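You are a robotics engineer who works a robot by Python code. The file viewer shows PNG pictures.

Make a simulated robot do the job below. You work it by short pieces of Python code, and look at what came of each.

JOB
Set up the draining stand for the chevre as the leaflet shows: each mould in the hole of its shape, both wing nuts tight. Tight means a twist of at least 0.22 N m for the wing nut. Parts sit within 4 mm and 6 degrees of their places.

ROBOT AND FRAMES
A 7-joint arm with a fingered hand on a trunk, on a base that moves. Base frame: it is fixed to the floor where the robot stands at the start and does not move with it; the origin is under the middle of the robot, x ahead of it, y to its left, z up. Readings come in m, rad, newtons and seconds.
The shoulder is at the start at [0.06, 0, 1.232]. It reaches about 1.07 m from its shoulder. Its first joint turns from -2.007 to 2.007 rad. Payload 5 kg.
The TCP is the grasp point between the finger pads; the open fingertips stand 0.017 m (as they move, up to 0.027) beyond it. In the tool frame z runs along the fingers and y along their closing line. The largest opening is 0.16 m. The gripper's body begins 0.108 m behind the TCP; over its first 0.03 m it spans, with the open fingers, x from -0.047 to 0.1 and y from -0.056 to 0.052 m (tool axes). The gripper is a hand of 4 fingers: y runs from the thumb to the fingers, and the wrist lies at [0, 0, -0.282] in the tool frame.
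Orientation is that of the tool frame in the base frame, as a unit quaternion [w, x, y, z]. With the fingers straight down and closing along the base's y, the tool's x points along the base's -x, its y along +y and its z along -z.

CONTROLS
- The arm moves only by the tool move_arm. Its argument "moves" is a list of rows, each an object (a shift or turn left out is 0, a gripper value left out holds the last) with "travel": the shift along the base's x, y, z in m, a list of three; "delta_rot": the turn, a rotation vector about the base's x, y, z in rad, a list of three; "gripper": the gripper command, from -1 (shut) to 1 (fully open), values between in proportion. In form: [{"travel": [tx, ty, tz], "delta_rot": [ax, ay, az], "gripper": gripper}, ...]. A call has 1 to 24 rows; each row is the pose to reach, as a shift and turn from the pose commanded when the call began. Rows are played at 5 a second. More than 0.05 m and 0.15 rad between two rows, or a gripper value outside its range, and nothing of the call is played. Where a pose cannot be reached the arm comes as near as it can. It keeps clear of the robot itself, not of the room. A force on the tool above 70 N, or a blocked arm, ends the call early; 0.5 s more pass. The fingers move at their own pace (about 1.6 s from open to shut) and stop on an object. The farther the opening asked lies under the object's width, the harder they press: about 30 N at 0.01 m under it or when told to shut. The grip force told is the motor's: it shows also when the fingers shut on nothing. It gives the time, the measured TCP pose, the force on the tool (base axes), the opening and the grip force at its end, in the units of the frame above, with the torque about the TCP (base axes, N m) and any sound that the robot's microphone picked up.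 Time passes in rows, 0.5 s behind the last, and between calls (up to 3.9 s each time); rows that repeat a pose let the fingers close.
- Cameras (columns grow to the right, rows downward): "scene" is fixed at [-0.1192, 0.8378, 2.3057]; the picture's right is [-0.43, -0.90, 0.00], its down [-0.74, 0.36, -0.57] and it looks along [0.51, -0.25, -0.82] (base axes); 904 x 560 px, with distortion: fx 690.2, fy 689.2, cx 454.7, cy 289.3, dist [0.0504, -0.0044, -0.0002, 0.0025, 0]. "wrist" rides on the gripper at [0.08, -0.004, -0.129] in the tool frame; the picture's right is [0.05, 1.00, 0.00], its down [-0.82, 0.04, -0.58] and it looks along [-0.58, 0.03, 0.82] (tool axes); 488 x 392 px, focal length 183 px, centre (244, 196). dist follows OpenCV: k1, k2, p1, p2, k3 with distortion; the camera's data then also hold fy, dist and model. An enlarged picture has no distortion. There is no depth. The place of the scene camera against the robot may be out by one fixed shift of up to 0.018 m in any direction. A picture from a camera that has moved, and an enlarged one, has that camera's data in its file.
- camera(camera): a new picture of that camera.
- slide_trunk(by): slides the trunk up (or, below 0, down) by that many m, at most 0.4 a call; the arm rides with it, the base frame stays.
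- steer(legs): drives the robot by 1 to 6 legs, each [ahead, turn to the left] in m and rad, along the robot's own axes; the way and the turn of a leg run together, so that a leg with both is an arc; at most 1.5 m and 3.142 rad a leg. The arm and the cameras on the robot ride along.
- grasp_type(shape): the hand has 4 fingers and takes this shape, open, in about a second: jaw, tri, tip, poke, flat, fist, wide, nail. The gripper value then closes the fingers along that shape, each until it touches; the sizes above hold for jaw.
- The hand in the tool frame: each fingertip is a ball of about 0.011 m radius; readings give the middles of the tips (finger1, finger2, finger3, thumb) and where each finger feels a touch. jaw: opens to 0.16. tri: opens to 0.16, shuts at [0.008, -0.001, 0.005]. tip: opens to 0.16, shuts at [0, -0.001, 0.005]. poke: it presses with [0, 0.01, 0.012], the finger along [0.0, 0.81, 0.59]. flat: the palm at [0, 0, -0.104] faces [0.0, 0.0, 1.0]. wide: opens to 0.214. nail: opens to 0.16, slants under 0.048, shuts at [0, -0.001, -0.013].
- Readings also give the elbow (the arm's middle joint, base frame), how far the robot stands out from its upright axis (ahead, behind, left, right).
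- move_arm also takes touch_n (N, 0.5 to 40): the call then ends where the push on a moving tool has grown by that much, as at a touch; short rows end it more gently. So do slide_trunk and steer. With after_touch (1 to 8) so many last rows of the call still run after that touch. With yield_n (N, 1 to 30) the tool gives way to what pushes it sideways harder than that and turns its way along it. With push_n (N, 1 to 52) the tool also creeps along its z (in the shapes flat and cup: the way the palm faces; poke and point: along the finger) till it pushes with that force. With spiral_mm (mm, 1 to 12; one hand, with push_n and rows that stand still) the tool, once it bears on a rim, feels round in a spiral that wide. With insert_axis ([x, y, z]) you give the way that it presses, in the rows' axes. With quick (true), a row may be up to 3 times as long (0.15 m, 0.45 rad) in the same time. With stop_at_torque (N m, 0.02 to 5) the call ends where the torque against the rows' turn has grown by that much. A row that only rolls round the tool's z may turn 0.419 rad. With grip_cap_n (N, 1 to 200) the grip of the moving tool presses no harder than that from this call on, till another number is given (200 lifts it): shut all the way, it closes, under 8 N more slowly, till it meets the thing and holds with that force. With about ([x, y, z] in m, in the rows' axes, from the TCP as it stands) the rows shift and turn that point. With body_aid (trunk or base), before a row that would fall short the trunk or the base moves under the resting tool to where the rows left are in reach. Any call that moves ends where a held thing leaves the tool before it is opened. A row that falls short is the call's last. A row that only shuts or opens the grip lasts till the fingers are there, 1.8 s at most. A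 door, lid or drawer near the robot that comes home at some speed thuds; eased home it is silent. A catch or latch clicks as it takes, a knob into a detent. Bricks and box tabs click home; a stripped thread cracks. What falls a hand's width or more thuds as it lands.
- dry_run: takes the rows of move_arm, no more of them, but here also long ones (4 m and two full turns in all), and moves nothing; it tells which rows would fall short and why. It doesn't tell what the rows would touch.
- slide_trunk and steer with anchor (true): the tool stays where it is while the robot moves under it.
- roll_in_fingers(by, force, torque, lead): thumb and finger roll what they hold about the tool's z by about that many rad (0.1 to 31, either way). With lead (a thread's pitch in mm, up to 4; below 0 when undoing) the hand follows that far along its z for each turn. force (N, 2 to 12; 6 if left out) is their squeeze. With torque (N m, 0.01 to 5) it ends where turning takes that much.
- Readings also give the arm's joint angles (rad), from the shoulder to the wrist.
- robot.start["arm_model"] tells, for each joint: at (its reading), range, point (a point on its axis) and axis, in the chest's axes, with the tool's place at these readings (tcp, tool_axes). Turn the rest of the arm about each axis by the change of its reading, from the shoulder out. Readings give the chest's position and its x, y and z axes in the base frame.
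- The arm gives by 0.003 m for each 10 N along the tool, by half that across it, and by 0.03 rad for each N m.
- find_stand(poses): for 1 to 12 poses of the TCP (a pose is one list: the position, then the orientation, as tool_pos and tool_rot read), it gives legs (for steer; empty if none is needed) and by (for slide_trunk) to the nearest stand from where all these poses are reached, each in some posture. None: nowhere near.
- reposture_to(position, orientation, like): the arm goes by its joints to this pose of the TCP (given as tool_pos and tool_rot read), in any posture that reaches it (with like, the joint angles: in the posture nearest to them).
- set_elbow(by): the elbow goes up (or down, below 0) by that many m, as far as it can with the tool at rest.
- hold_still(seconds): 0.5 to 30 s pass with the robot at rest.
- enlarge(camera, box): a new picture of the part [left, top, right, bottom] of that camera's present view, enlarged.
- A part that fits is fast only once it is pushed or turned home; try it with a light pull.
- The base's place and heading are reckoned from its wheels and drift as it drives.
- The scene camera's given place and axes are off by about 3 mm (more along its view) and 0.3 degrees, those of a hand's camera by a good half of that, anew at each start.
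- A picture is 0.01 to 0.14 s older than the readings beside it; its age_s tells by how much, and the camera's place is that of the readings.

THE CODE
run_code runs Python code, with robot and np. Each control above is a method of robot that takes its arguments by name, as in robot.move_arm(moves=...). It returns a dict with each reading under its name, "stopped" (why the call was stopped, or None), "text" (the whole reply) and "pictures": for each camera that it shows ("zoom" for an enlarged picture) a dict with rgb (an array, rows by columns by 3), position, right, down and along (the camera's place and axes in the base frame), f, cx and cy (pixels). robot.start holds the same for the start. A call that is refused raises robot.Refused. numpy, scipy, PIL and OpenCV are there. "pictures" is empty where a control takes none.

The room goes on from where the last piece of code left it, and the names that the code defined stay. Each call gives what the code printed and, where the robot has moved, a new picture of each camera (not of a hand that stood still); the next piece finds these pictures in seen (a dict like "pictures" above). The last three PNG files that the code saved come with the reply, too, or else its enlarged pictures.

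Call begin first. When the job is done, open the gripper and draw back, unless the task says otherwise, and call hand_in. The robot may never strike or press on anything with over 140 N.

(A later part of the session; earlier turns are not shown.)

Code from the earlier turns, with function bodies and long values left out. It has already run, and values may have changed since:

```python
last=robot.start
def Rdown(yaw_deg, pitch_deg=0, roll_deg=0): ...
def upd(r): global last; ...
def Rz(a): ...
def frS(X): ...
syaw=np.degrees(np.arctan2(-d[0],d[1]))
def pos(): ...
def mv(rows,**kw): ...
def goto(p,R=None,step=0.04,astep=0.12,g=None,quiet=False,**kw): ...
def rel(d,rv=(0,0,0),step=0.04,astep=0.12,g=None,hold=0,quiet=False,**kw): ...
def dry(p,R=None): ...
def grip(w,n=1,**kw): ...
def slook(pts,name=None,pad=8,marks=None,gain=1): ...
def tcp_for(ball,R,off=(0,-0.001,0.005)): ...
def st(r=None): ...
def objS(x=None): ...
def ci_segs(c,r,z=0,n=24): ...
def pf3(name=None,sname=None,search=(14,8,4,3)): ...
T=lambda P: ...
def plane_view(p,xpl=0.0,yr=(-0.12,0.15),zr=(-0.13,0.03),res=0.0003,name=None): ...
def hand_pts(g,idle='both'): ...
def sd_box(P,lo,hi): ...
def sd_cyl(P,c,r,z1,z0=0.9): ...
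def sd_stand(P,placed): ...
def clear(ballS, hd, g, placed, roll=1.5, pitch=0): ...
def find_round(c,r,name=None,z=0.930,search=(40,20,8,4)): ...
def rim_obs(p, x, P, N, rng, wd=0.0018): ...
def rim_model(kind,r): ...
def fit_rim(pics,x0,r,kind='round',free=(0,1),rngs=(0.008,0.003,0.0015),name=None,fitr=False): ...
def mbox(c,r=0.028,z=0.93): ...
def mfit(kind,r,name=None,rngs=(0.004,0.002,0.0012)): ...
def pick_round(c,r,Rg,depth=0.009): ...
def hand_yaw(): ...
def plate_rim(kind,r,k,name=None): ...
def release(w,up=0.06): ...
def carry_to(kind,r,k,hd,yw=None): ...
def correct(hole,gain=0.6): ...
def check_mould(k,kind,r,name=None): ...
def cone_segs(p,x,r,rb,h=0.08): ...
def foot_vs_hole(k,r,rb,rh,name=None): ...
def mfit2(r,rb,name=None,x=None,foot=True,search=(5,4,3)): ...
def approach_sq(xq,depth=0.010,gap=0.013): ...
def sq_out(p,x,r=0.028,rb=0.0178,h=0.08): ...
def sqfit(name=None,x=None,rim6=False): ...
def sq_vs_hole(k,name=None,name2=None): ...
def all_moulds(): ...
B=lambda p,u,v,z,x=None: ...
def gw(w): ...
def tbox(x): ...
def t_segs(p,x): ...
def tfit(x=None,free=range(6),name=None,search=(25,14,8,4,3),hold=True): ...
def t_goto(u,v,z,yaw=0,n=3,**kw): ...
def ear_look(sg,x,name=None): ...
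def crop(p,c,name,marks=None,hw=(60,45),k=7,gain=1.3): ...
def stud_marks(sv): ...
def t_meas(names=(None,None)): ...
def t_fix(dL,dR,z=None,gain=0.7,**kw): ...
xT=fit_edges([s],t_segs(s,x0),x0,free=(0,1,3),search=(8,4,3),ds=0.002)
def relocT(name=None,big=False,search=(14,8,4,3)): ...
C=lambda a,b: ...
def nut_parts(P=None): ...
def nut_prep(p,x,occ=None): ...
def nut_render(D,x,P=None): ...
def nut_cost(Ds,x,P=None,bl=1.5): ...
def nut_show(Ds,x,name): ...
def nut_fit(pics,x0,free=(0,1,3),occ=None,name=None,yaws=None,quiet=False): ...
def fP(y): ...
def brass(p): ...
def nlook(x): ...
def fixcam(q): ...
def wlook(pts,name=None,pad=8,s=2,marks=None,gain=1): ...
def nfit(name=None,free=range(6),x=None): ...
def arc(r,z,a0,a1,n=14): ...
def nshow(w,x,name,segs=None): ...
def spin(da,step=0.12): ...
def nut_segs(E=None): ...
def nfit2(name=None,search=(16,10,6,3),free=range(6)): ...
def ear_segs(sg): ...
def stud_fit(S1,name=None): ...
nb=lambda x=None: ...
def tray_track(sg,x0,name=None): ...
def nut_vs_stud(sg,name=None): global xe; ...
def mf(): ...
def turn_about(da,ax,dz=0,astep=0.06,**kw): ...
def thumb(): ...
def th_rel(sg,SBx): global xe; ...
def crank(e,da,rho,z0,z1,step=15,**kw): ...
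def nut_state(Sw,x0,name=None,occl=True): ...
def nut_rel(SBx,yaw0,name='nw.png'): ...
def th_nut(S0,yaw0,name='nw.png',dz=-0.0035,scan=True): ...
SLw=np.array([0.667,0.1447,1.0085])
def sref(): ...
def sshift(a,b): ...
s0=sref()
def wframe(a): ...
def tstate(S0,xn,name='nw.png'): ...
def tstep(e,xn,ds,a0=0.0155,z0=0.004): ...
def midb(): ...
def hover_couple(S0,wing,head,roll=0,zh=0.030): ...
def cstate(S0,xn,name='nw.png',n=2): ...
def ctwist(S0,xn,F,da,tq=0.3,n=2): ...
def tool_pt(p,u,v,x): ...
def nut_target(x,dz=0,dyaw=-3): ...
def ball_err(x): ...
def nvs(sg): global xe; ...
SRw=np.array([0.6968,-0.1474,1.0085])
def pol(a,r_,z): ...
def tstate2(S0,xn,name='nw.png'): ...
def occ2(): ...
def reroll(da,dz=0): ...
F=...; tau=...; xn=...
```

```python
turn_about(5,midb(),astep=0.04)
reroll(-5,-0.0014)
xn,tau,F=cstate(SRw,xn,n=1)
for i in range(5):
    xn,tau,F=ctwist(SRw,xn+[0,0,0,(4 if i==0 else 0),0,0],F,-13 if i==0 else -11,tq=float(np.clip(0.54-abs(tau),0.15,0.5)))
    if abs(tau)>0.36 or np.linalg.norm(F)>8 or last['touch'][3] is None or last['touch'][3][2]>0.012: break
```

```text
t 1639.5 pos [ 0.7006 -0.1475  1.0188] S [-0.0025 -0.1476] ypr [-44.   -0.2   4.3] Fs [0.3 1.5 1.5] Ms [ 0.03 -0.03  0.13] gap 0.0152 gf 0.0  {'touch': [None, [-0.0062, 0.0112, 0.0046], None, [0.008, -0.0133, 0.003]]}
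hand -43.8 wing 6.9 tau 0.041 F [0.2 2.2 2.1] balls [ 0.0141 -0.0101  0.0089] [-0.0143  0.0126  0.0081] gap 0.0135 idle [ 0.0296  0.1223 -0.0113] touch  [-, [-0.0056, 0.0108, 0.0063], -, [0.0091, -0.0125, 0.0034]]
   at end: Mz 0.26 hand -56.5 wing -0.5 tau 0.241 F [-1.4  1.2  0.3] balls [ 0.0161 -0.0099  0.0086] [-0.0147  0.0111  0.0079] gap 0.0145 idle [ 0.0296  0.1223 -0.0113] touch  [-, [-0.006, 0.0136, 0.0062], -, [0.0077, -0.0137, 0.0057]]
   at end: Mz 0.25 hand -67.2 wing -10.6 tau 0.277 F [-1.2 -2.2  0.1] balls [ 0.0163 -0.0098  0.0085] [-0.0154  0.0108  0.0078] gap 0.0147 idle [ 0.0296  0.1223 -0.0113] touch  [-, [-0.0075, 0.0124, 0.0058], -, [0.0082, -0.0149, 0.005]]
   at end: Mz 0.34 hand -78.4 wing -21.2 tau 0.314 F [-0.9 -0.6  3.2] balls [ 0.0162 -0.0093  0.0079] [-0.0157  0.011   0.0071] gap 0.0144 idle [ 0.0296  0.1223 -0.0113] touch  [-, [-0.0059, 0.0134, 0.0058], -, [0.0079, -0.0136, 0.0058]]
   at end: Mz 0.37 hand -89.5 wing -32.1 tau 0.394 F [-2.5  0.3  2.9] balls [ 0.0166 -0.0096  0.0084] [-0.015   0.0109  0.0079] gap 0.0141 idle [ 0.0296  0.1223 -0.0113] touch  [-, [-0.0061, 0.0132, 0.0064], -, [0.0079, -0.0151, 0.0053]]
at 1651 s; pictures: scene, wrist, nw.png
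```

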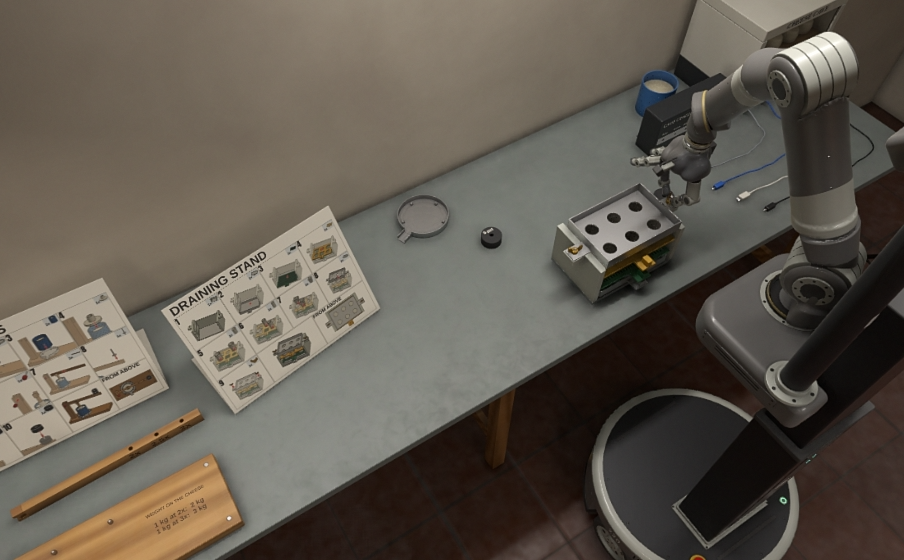

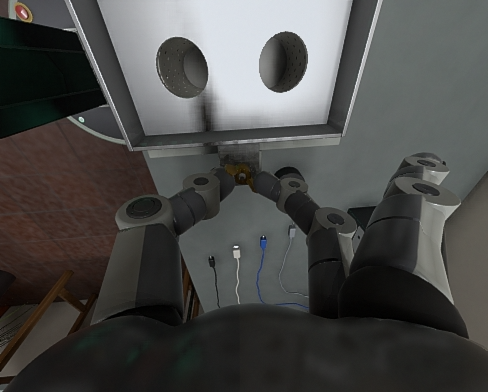

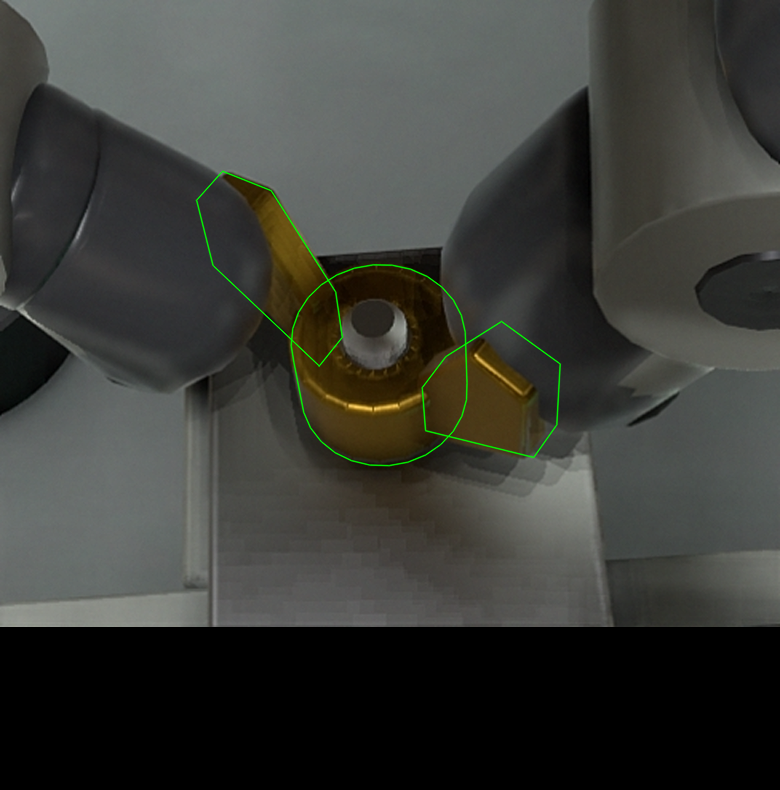

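```python
turn_about(13,midb(),astep=0.04,stop_at_torque=0.6);print(mf())
grip(0.020,n=2);print(mf())
rel([0,0,0.03],step=0.004,touch_n=4)
rel([0,0,0.05])
xR_=nut_fit([nlook(SRw)],xn,free=(0,1,3),name='nw.png')
print(sshift(s0,sref()))
```

```text
(array([ 0.0858, -0.221 ,  0.29  ]), array([-0.0088,  0.0111,  0.02  ]))
t 1653.5 pos [ 0.7003 -0.1491  1.0172] S [-0.003  -0.1491] ypr [-77.    0.    4.1] Fs [ 0.1  0.1 -0. ] Ms [-0.   -0.03 -0.02] gap 0.0196 gf 0.0  
(array([-0.1876,  0.1217,  0.06  ]), array([ 0.0188, -0.0122,  0.01  ]))
t 1656.1 pos [ 0.6999 -0.1489  1.0499] S [-0.0034 -0.1489] ypr [-77.    0.    4.2] Fs [-0.3  0.2  0.1] Ms [ 0.03 -0.04 -0.01] gap 0.0196 gf 0.1  
t 1657.0 pos [ 0.7006 -0.1497  1.099 ] S [-0.0028 -0.1498] ypr [-77.    0.1   4.2] Fs [-0.5 -0.1 -0.2] Ms [-0.01  0.01  0.  ] gap 0.0191 gf 0.0  
nut [  0.6996  -0.1477   1.005  -34.201    0.       0.    ] cost/area 0.124
[(1.7, 1.2), (0.0, 0.0), None]
at 1657 s; pictures: scene, wrist, nw.png
```

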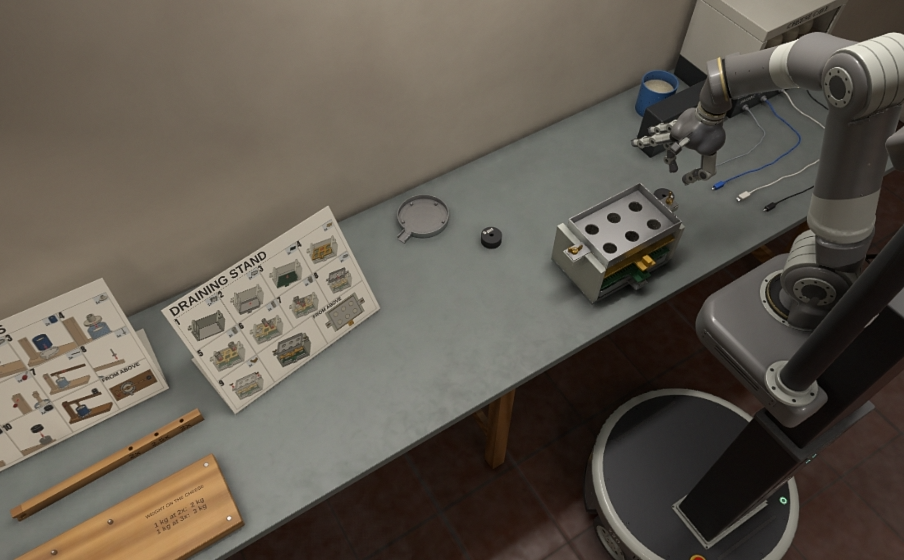

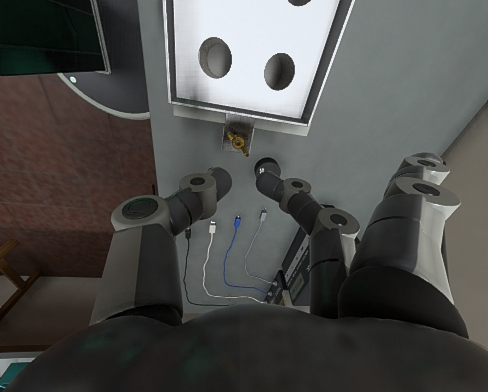

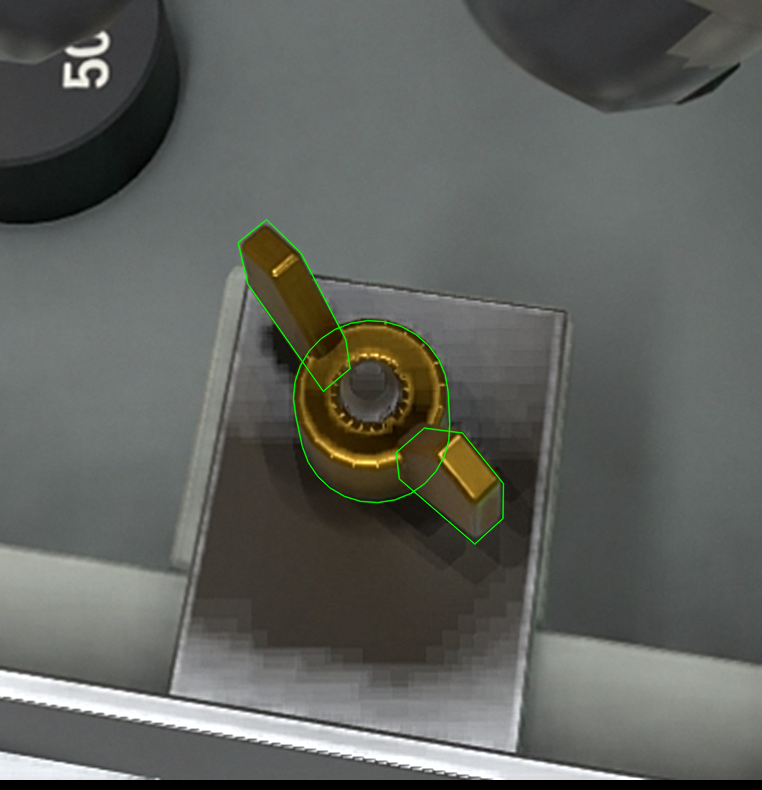

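```python
grip(0.015,n=2)
goto([0.683,0.0,1.12],Rdown(-110,0,6));R_=Rdown(-141,0,9)
goto(tcp_for(np.r_[SLw[:2],1.09],R_,(0,-0.00145,0.0049)),R_)
goto(tcp_for(np.r_[0.666,0.1445,SLw[2]+0.035],R_,(0,-0.00145,0.0049)),R_,step=0.012)
xn=nut_fit([nlook(SLw)],np.r_[SLw[:2],1.005,79,0,0],free=(0,1,3),name='nw.png');d=midb()-xn[:3];print('mid - hub top',d)
rel([-d[0]*0.7,-d[1]*0.7,-0.016],step=0.003,touch_n=3)
xn=nut_fit([nlook(SLw)],xn,free=(0,1,3),occ=occ2());d=midb()-xn[:3];print(d)
rel([-d[0]*0.6,-d[1]*0.6,0.0085-d[2]],step=0.002,touch_n=3)
xn,tau,F=cstate(SLw,xn)
```

```text
t 1657.9 pos [ 0.7006 -0.1497  1.0987] S [-0.0028 -0.1498] ypr [-77.1   0.    4.1] Fs [ 0.2 -0.1 -0.1] Ms [-0.   -0.01  0.01] gap 0.0137 gf 0.1  
t 1659.4 pos [0.6837 0.0035 1.1208] S [-0.0029  0.0044] ypr [-110.    -0.3    6.1] Fs [ 1.  -0.1  0.6] Ms [ 0.05  0.02 -0.02] gap 0.0133 gf 0.0  
t 1660.8 pos [0.6642 0.1428 1.0935] S [-0.007  0.145] ypr [-141.1    0.     9.1] Fs [-0.8  0.2  0.1] Ms [ 0.01 -0.04 -0.03] gap 0.0133 gf 0.0  
t 1662.1 pos [0.6659 0.1413 1.0478] S [-0.0055  0.1434] ypr [-141.1    0.4    8.8] Fs [0.8 0.5 0.6] Ms [ 0.02 -0.05 -0.04] gap 0.0133 gf 0.1  
nut [ 0.6645  0.1437  1.005  79.0016  0.      0.    ] cost/area 0.108
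mid - hub top [ 0.0009 -0.0016  0.0371]
t 1663.7 pos [0.6671 0.1437 1.0312] S [-0.004   0.1456] ypr [-141.1    0.4    8.8] Fs [-0.6 -0.1 -0.5] Ms [0.02 0.02 0.02] gap 0.0133 gf 0.1  
nut [ 0.6664  0.1452  1.005  79.2239  0.      0.    ] cost/area 0.138
[ 0.0002 -0.0007  0.0205]
t 1665.4 pos [0.6671 0.1451 1.0208] S [-0.0038  0.147 ] ypr [-141.1    0.4    8.8] Fs [-1.9  1.   0.8] Ms [-0.01  0.02  0.01] gap 0.0154 gf 0.1  {'touch': [None, None, None, [0.0072, -0.012, 0.0049]]}
hand -141.1 wing 79.6 tau 0.012 F [-1.7  0.4  0.6] balls [-0.011   0.0156  0.0124] [ 0.0136 -0.0131  0.0089] gap 0.0147 idle [ 0.03    0.1251 -0.014 ] touch  [-, -, -, [0.008, -0.0117, 0.005]]
at 1667 s; pictures: scene, wrist, nw.png
```

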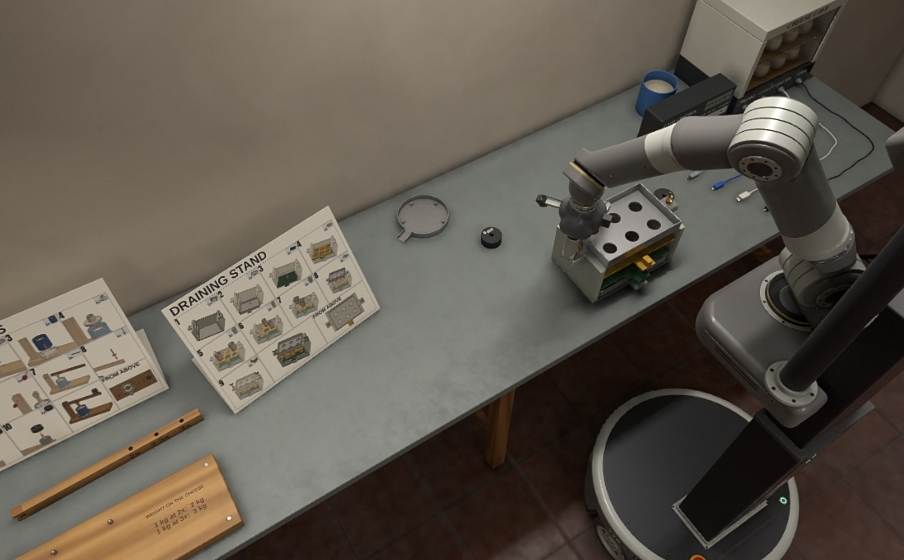

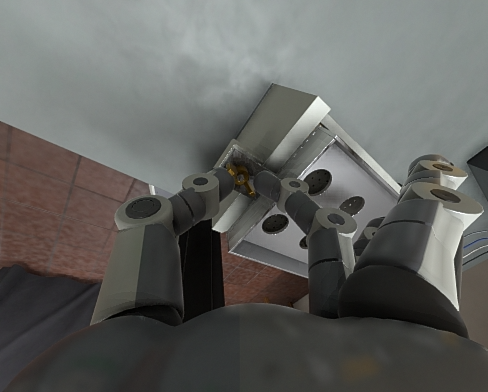

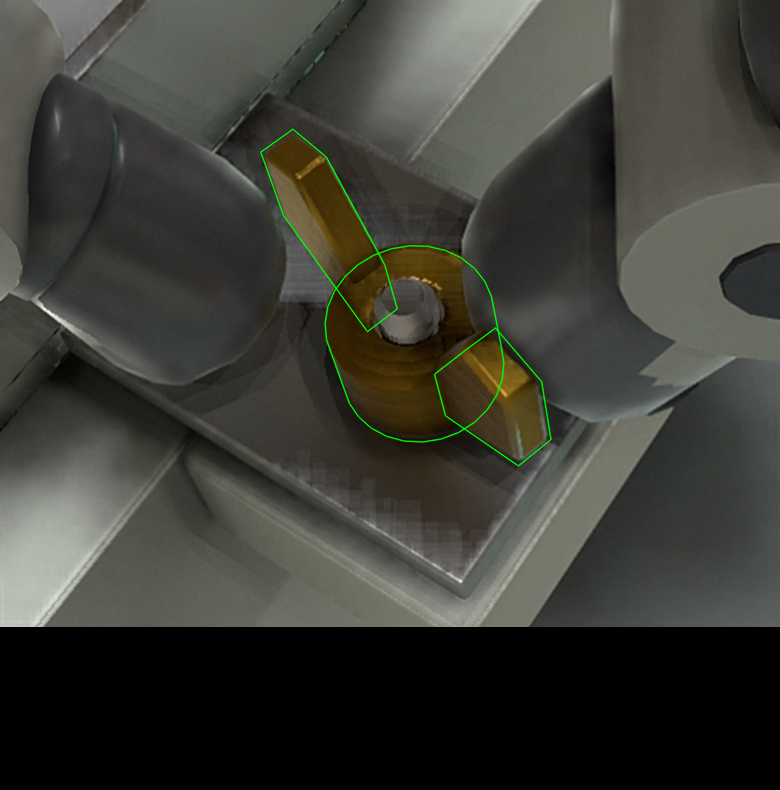

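```python
aw,nn=wframe(xn[3]);rel(-0.0014*nn-0.001*aw+[0,0,-0.0018],quiet=True,touch_n=4)
xn,tau,F=cstate(SLw,xn,n=1)
for i,da in enumerate([-11,-4,-3,-3,-3,-3]):
    xn,tau,F=ctwist(SLw,xn-[0,0,0,0.9*da,0,0],F,da,tq=float(np.clip(0.48-abs(tau),0.12,0.4)))
    if abs(tau)>0.32 or np.linalg.norm(F)>8 or (last.get('touch') and last['touch'][3] is not None and last['touch'][3][2]>0.012): break
```

```text
hand -141.1 wing 80.2 tau 0.011 F [-1.   0.7  0.9] balls [-0.012   0.0144  0.0108] [ 0.0126 -0.0136  0.0075] gap 0.0139 idle [ 0.03    0.1251 -0.014 ] touch  [-, -, -, [0.0086, -0.0113, 0.0066]]
   at end: Mz 0.10 hand -151.8 wing 82.0 tau 0.129 F [-1.9  2.7  1.2] balls [-0.0154  0.01    0.0105] [ 0.0159 -0.012   0.0072] gap 0.0146 idle [ 0.03    0.1251 -0.014 ] touch  [-, [-0.0051, 0.0242, 0.005], -, [0.0071, -0.0139, 0.0046]]
   at end: Mz 0.35 hand -155.2 wing 81.4 tau 0.352 F [-3.   1.   1.5] balls [-0.0145  0.0099  0.0104] [ 0.0165 -0.0112  0.0063] gap 0.0171 idle [0.0306 0.1002 0.002 ] touch  [-, [-0.0048, 0.0198, 0.0047], -, [0.0083, -0.0139, 0.005]]
at 1672 s; pictures: scene, wrist, nw.png
```

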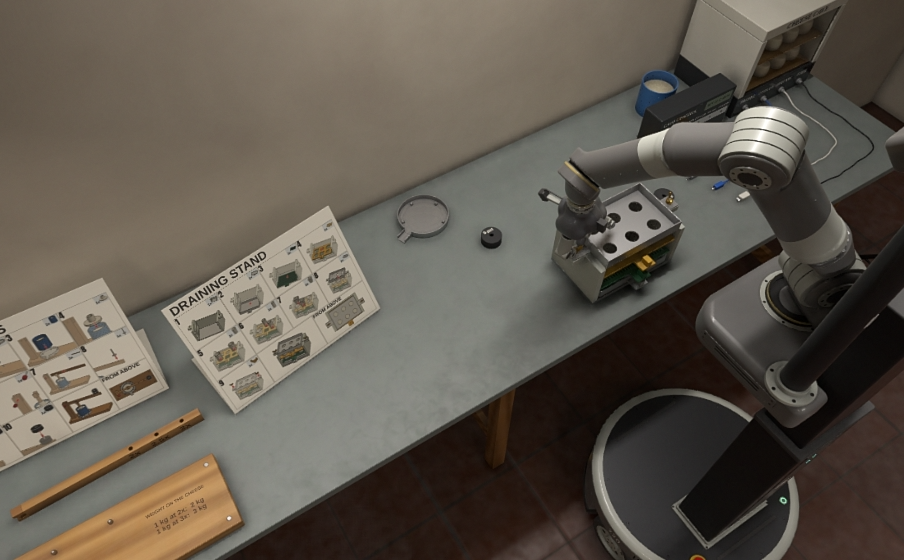

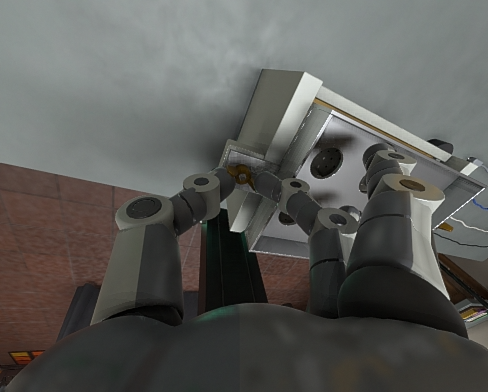

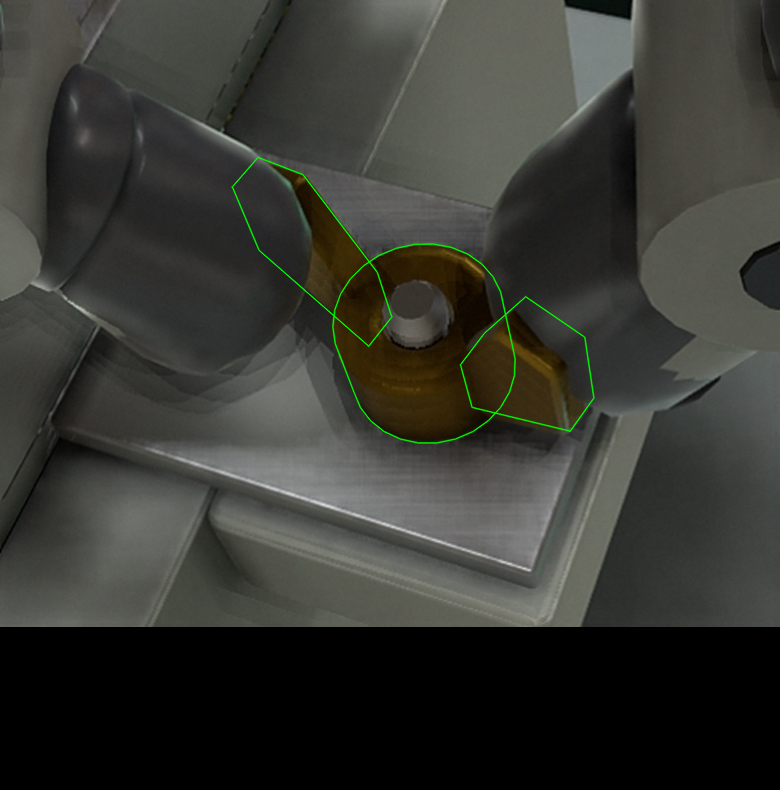

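```python
turn_about(13,midb(),astep=0.04,stop_at_torque=0.6);print(mf())
grip(0.018,n=2);print(mf())
rel([0,0,0.03],step=0.004,touch_n=4);rel([0,0,0.05])
goto(pos(),Rdown(hand_yaw()));grip(0.014,n=2);spin(182);print(hand_yaw(),last['joint angles'])
R_=Rdown(40,0,-8)
goto(tcp_for(np.r_[0.6665,0.145,SLw[2]+0.035],R_,(0,-0.00145,0.0049)),R_,step=0.012)
xn=nut_fit([nlook(SLw)],np.r_[SLw[:2],1.005,79,0,0],free=(0,1,3),name='nw.png');d=midb()-xn[:3];print('mid - hub top',d)
rel([-d[0]*0.7,-d[1]*0.7,-0.016],step=0.003,touch_n=3)
xn=nut_fit([nlook(SLw)],xn,free=(0,1,3),occ=occ2());d=midb()-xn[:3];print(d)
rel([-d[0]*0.6,-d[1]*0.6,0.0078-d[2]],step=0.002,touch_n=3)
xn,tau,F=cstate(SLw,xn)
```

```text
(array([0.0002, 0.1811, 0.07  ]), array([-0.0066,  0.0309,  0.    ]))
t 1675.6 pos [0.6655 0.1453 1.0187] S [-0.0054  0.1474] ypr [-142.8    0.2    8.8] Fs [-0.1  0.   0.1] Ms [-0.01 -0.02 -0.02] gap 0.0191 gf 0.1  
(array([0.0686, 0.0728, 0.32  ]), array([0.  , 0.  , 0.02]))
t 1678.1 pos [0.6675 0.1455 1.0496] S [-0.0034  0.1474] ypr [-142.8    0.2    8.8] Fs [-0.6  0.3 -0.4] Ms [-0.01  0.    0.  ] gap 0.0191 gf 0.1  
t 1679.0 pos [0.6676 0.1443 1.1007] S [-0.0034  0.1461] ypr [-142.8    0.3    8.7] Fs [ 0.1  0.2 -0.7] Ms [ 0.04 -0.03  0.01] gap 0.0188 gf 0.2  
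t 1679.7 pos [0.667  0.1445 1.1   ] S [-0.004   0.1464] ypr [-142.6    0.1    0.1] Fs [ 0.2  0.6 -0.5] Ms [-0.03  0.   -0.03] gap 0.0188 gf 0.0  
t 1680.8 pos [0.667  0.1445 1.0999] S [-0.004   0.1464] ypr [-142.7    0.1    0.1] Fs [-0.1 -0.1 -0.1] Ms [-0.01  0.01  0.01] gap 0.0123 gf 0.1  
39.1286484428495 [-0.585, 0.272, -0.133, 2.023, -0.211, 0.99, -1.977]
t 1688.8 pos [0.6652 0.1468 1.0478] S [-0.0055  0.1489] ypr [39.9  0.3 -8.2] Fs [ 0.2 -0.1  0.1] Ms [ 0.    0.03 -0.04] gap 0.0135 gf 0.0  
nut [ 0.6665  0.1464  1.005  79.0305  0.      0.    ] cost/area 0.218
mid - hub top [ 0.0003 -0.0014  0.0384]
t 1690.5 pos [0.6638 0.1476 1.0325] S [-0.0068  0.1499] ypr [40.   0.2 -8.2] Fs [-1.8  0.2 -0.7] Ms [-0.01 -0.02 -0.07] gap 0.0135 gf 0.0  
nut [ 0.6659  0.1465  1.005  80.0069  0.      0.    ] cost/area 0.082
[-0.0005 -0.0006  0.0231]
t 1692.4 pos [0.6648 0.1465 1.0158] S [-0.006   0.1486] ypr [40.   0.2 -8.2] Fs [-0.4 -0.6  0.5] Ms [0.01 0.02 0.07] gap 0.0135 gf 0.1  
hand 40.0 wing 80.4 tau -0.010 F [ 0.2 -0.1 -0.1] balls [ 0.0112 -0.0134  0.0027] [-0.0125  0.0146  0.0103] gap 0.0135 idle [ 0.0301  0.1249 -0.0146] touch  [-, -, -, [0.0082, -0.0112, 0.0025]]
at 1694 s; pictures: scene, wrist, nw.png
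```

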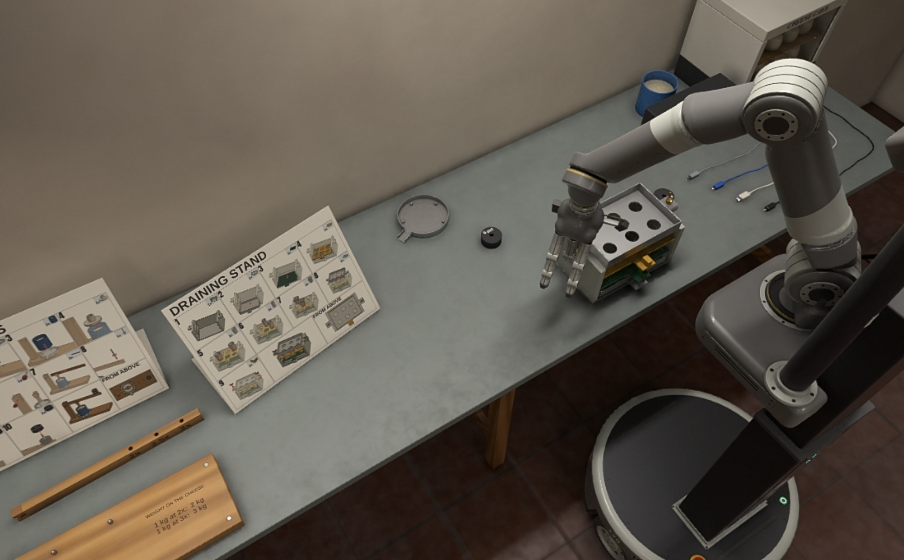

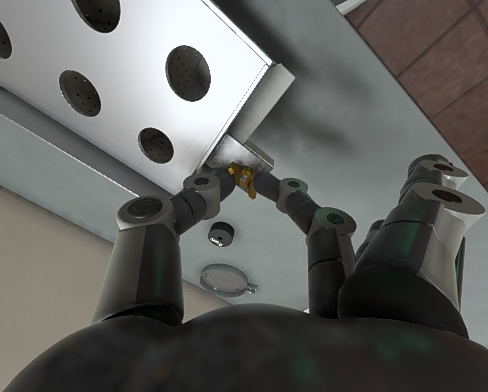

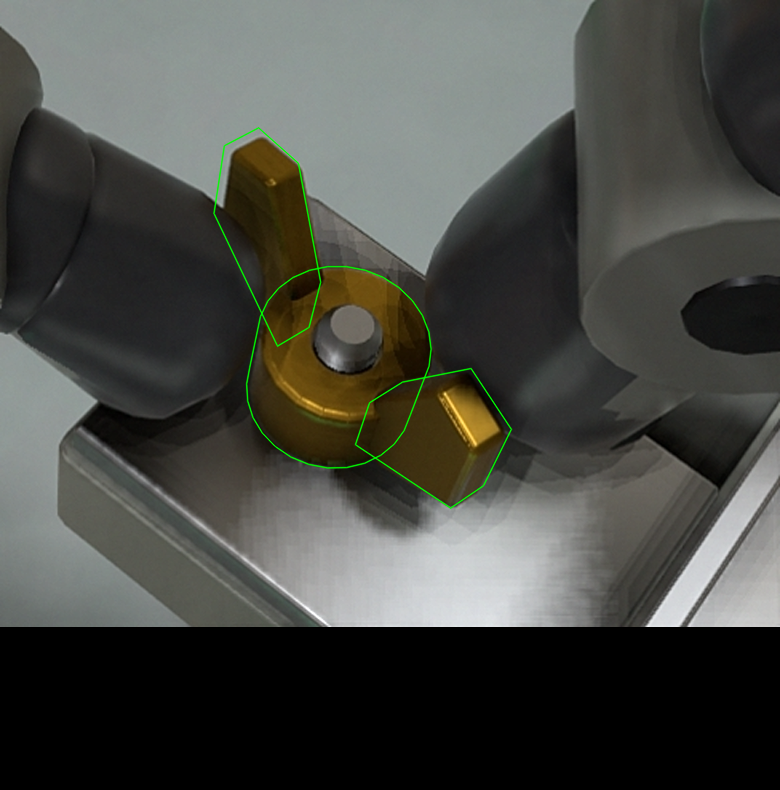

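```python
rel([0,0,0.001],quiet=True)
def clean():
    t=last.get('touch')
    if not t: return True
    ok=True
    if t[1] is not None and (t[1][1]>0.0165 or t[1][2]>0.011): ok=False
    if t[3] is not None and (t[3][1]<-0.0175 or t[3][2]>0.011): ok=False
    return ok
for i,da in enumerate([-11,-4,-3,-3,-3,-3]):
    xn,tau,F=ctwist(SLw,xn-[0,0,0,0.9*da,0,0],F,da,tq=float(np.clip(0.48-abs(tau),0.12,0.4)))
    if abs(tau)>0.33 or np.linalg.norm(F)>8 or not clean(): break
```

```text
at end: Mz 0.07 hand 29.0 wing 81.4 tau 0.107 F [ 2.7 -1.2  0.5] balls [ 0.0153 -0.0113  0.004 ] [-0.0149  0.0112  0.0118] gap 0.0148 idle [ 0.0301  0.1249 -0.0146] touch  [-, [-0.0075, 0.0118, 0.007], -, [0.0078, -0.0142, 0.0029]]
   at end: Mz 0.21 hand 25.6 wing 81.6 tau 0.228 F [ 1.2 -0.9 -1.1] balls [ 0.0163 -0.0105  0.0043] [-0.0158  0.011   0.012 ] gap 0.014 idle [ 0.0301  0.1249 -0.0146] touch  [-, [-0.0063, 0.0144, 0.0067], -, [0.0083, -0.0136, 0.0036]]
   at end: Mz 0.48 hand 22.7 wing 81.2 tau 0.444 F [ 0.2  0.2 -0.2] balls [ 0.0168 -0.0098  0.0044] [-0.0161  0.011   0.0121] gap 0.0156 idle [ 0.0303  0.1061 -0.0012] touch  [-, [-0.0054, 0.0136, 0.0071], -, [0.0084, -0.0156, 0.0043]]
at 1701 s; pictures: scene, wrist, nw.png
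```

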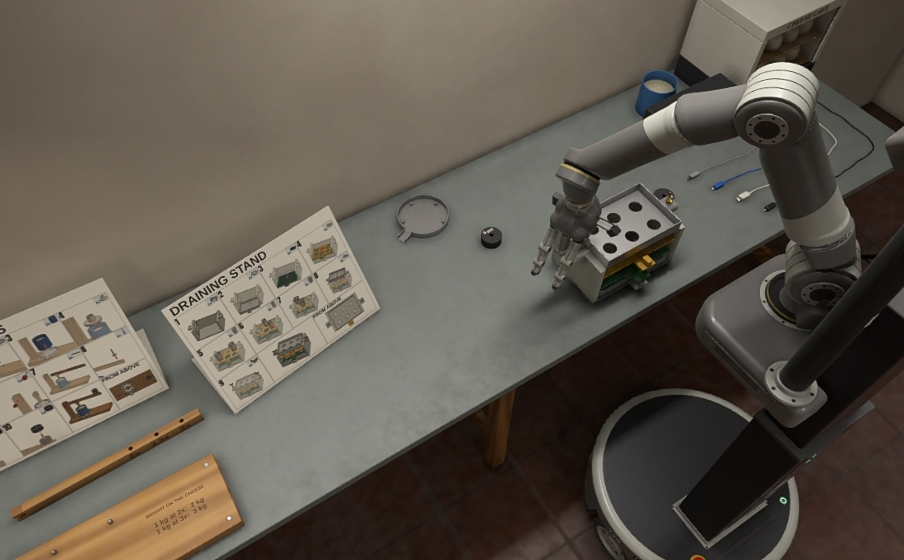

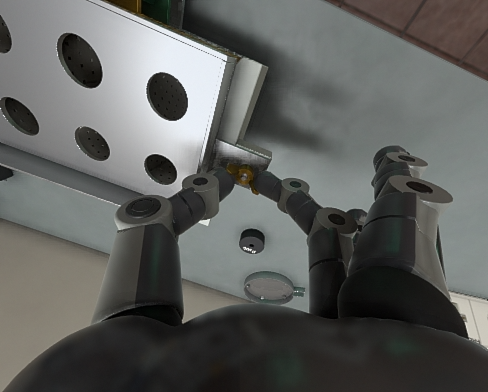

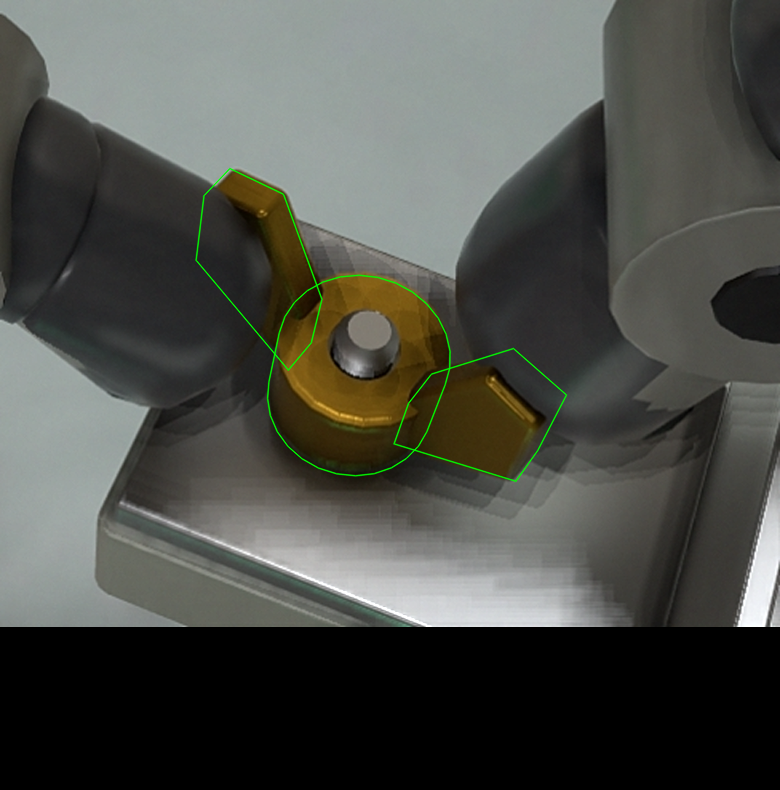

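```python
turn_about(14,midb(),astep=0.04,stop_at_torque=0.7);print(mf())
grip(0.018,n=2);print(mf())
rel([0,0,0.03],step=0.004,touch_n=4);rel([0,0,0.06])
xL2=nut_fit([nlook(SLw)],xn,free=(0,1,3))
goto(pos(),Rdown(syaw))
r=upd(robot.grasp_type(shape='jaw'))
goto([0.66,0.0,1.18],Rdown(syaw))
x,w=relocT('tt.png',search=(10,6,4,3));print(objS(x),objS(xT))
slook([frS([-0.13,-0.17,0.85]),frS([-0.13,0.17,0.85]),frS([0.08,0.17,1.02]),frS([0.08,-0.17,1.02])],name='s_all.png',gain=1.3)
```

```text
(array([-0.062 , -0.1037, -0.21  ]), array([ 0.0077, -0.021 ,  0.01  ]))
t 1704.1 pos [0.6649 0.1471 1.0174] S [-0.0058  0.1492] ypr [36.2  0.  -8.2] Fs [ 0.  -0.2 -0.4] Ms [-0.03  0.02  0.02] gap 0.0165 gf 0.0  {'touch': [None, [-0.0067, 0.0091, 0.0068], None, None]}
(array([0.1912, 0.0892, 0.2   ]), array([ 0.0287, -0.0133,  0.    ]))
t 1706.8 pos [0.6653 0.1464 1.0464] S [-0.0055  0.1485] ypr [36.3  0.  -8.1] Fs [0.2 0.1 0.1] Ms [-0.01 -0.03  0.01] gap 0.0175 gf 0.0  
t 1707.7 pos [0.6663 0.1472 1.1073] S [-0.0044  0.1492] ypr [36.3  0.  -8.1] Fs [0.5 0.2 0.2] Ms [0.01 0.01 0.01] gap 0.0175 gf 0.0  
nut [ 0.6677  0.1456  1.005  79.2311  0.      0.    ] cost/area 0.104
t 1709.1 pos [0.667  0.1457 1.1088] S [-0.0039  0.1476] ypr [ 5.9 -0.1 -0.1] Fs [-0.9 -0.5  0.9] Ms [ 0.03 -0.02 -0.01] gap 0.0175 gf 0.0  
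t 1711.5 pos [0.6572 0.0036 1.1806] S [-0.0292  0.0074] ypr [6.2 0.3 0.4] Fs [-0.7  0.1  0.6] Ms [0.   0.02 0.03] gap 0.1599 gf 0.2  
fit [  0.6822   0.0013   0.9945 -83.8224   0.       0.    ] n 142 of 144 inl 141 med 0.44
[ 0.0001  0.0021  0.     -0.2696  0.      0.    ]
[ -0.0046   0.0024   0.9945 -90.105    0.       0.    ] [ -0.0047   0.0002   0.9945 -89.8354   0.       0.    ]
at 1712 s; pictures: scene, wrist, tt.png, s_all.png
```

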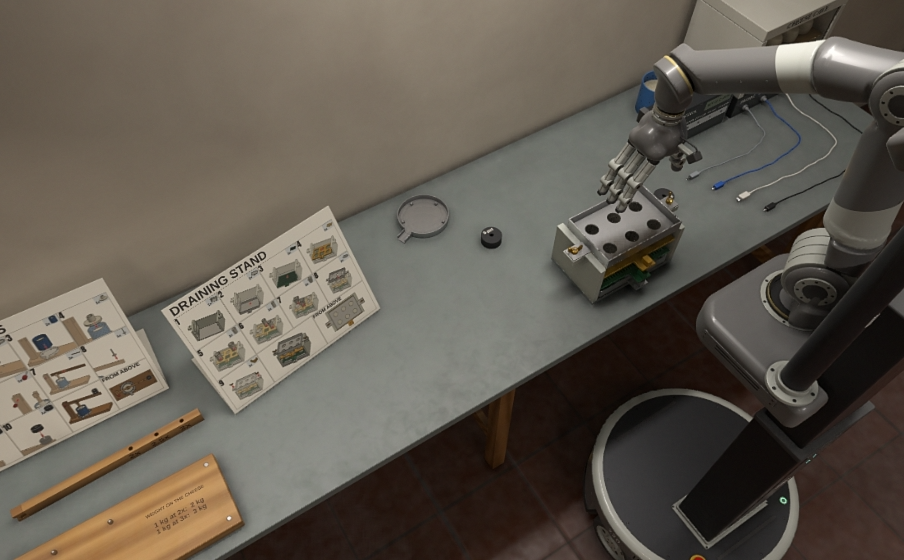

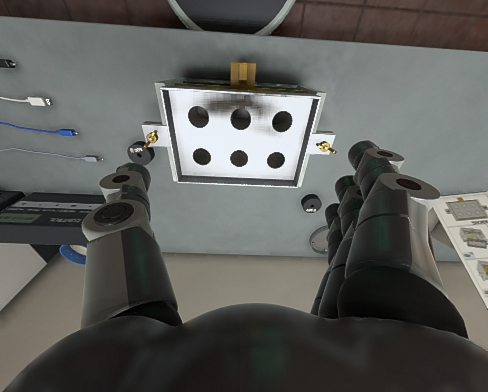

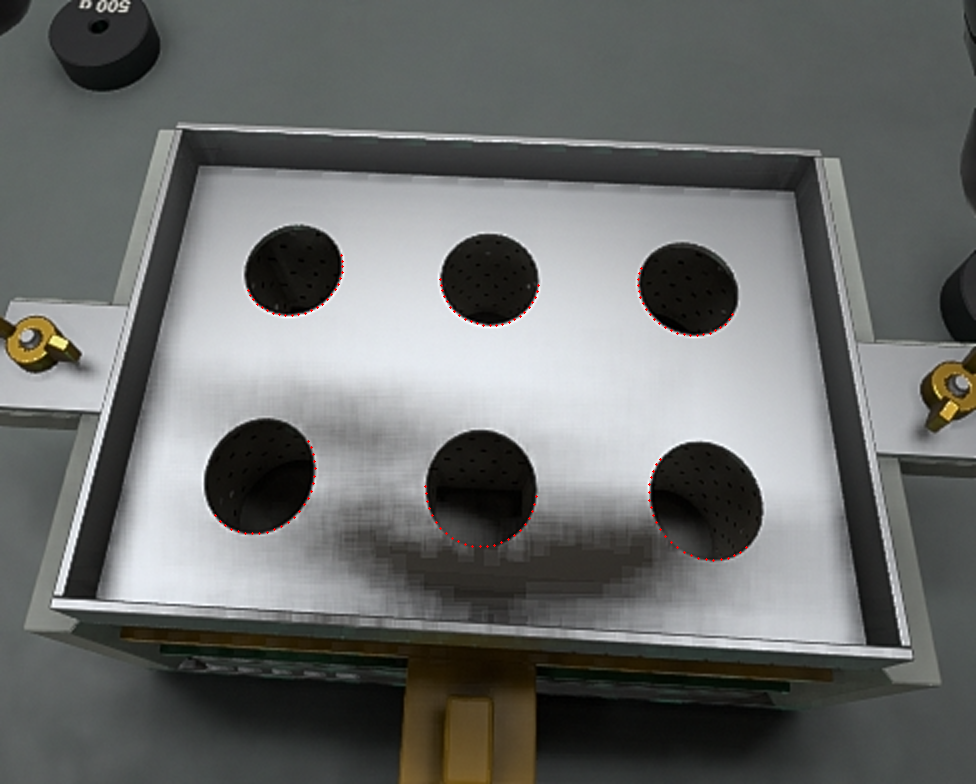

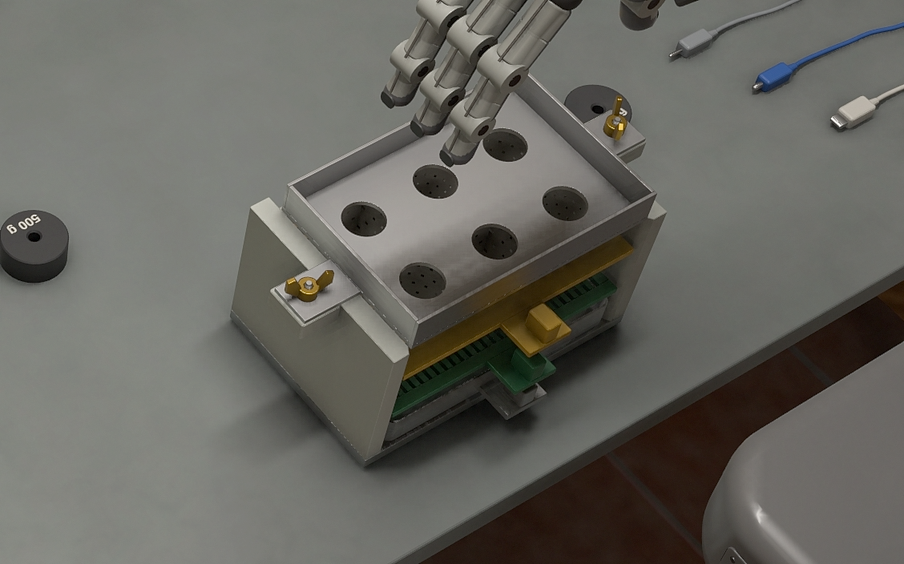

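```python
goto([0.56,-0.01,1.16],Rdown(syaw,10))
R_=Rdown(syaw,25);p=np.array([0.525,-0.018,1.07]);dry(p,R_)
goto(p,R_,step=0.02,touch_n=4)
wlook([frS([-0.10,-0.14,0.85]),frS([-0.10,0.14,0.85]),frS([-0.06,0.14,1.03]),frS([-0.06,-0.14,1.03])],name='front.png',gain=1.8)
from PIL import Image
a=robot.start['pictures']['scene']['rgb'];b=robot.camera(camera='scene')['pictures']['scene']['rgb']
Image.fromarray(np.vstack([a,b])).save('cmp.png')
q=robot.enlarge(camera='scene',box=[155,200,390,420])['pictures']['zoom']['rgb'];Image.fromarray(q).resize((q.shape[1]*3//2,q.shape[0]*3//2)).save('leaf.png')
```

```text
t 1717.6 pos [ 0.5585 -0.0103  1.1593] S [-0.1289  0.0044] ypr [  6.6 -10.   -0.5] Fs [-1.   0.2 -1.1] Ms [-0.   -0.01 -0.02] gap 0.1599 gf 0.0  
dry: would fall short: row 1 (row 1: joint 4 at its end (1 is at the shoulder); short by 0.087 m and 0.244 rad; no clear posture reaches the last pose from here; it does with the base -0.1 m ahead and 0.0 to the left and the trunk moved by -0.15; it does with the tool turned by [-0.367, 0.332, -0.157] rad about the base axes; with body_aid the robot looks for a place from which the rows are in reach)
t 1718.6 pos [ 0.558  -0.0108  1.1512] S [-0.1294  0.0039] ypr [  6.7 -11.   -0.3] Fs [0.8 1.  0.3] Ms [-0.01  0.    0.01] gap 0.1599 gf 0.1  {'out of reach, approached as far as the arm can': 'row 1 (row 1: joint 4 at its end (1 is at the shoulder); short by 0.011 m and 0.035 rad)'}
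at 1719 s; pictures: scene, wrist, front.png, cmp.png, leaf.png
```

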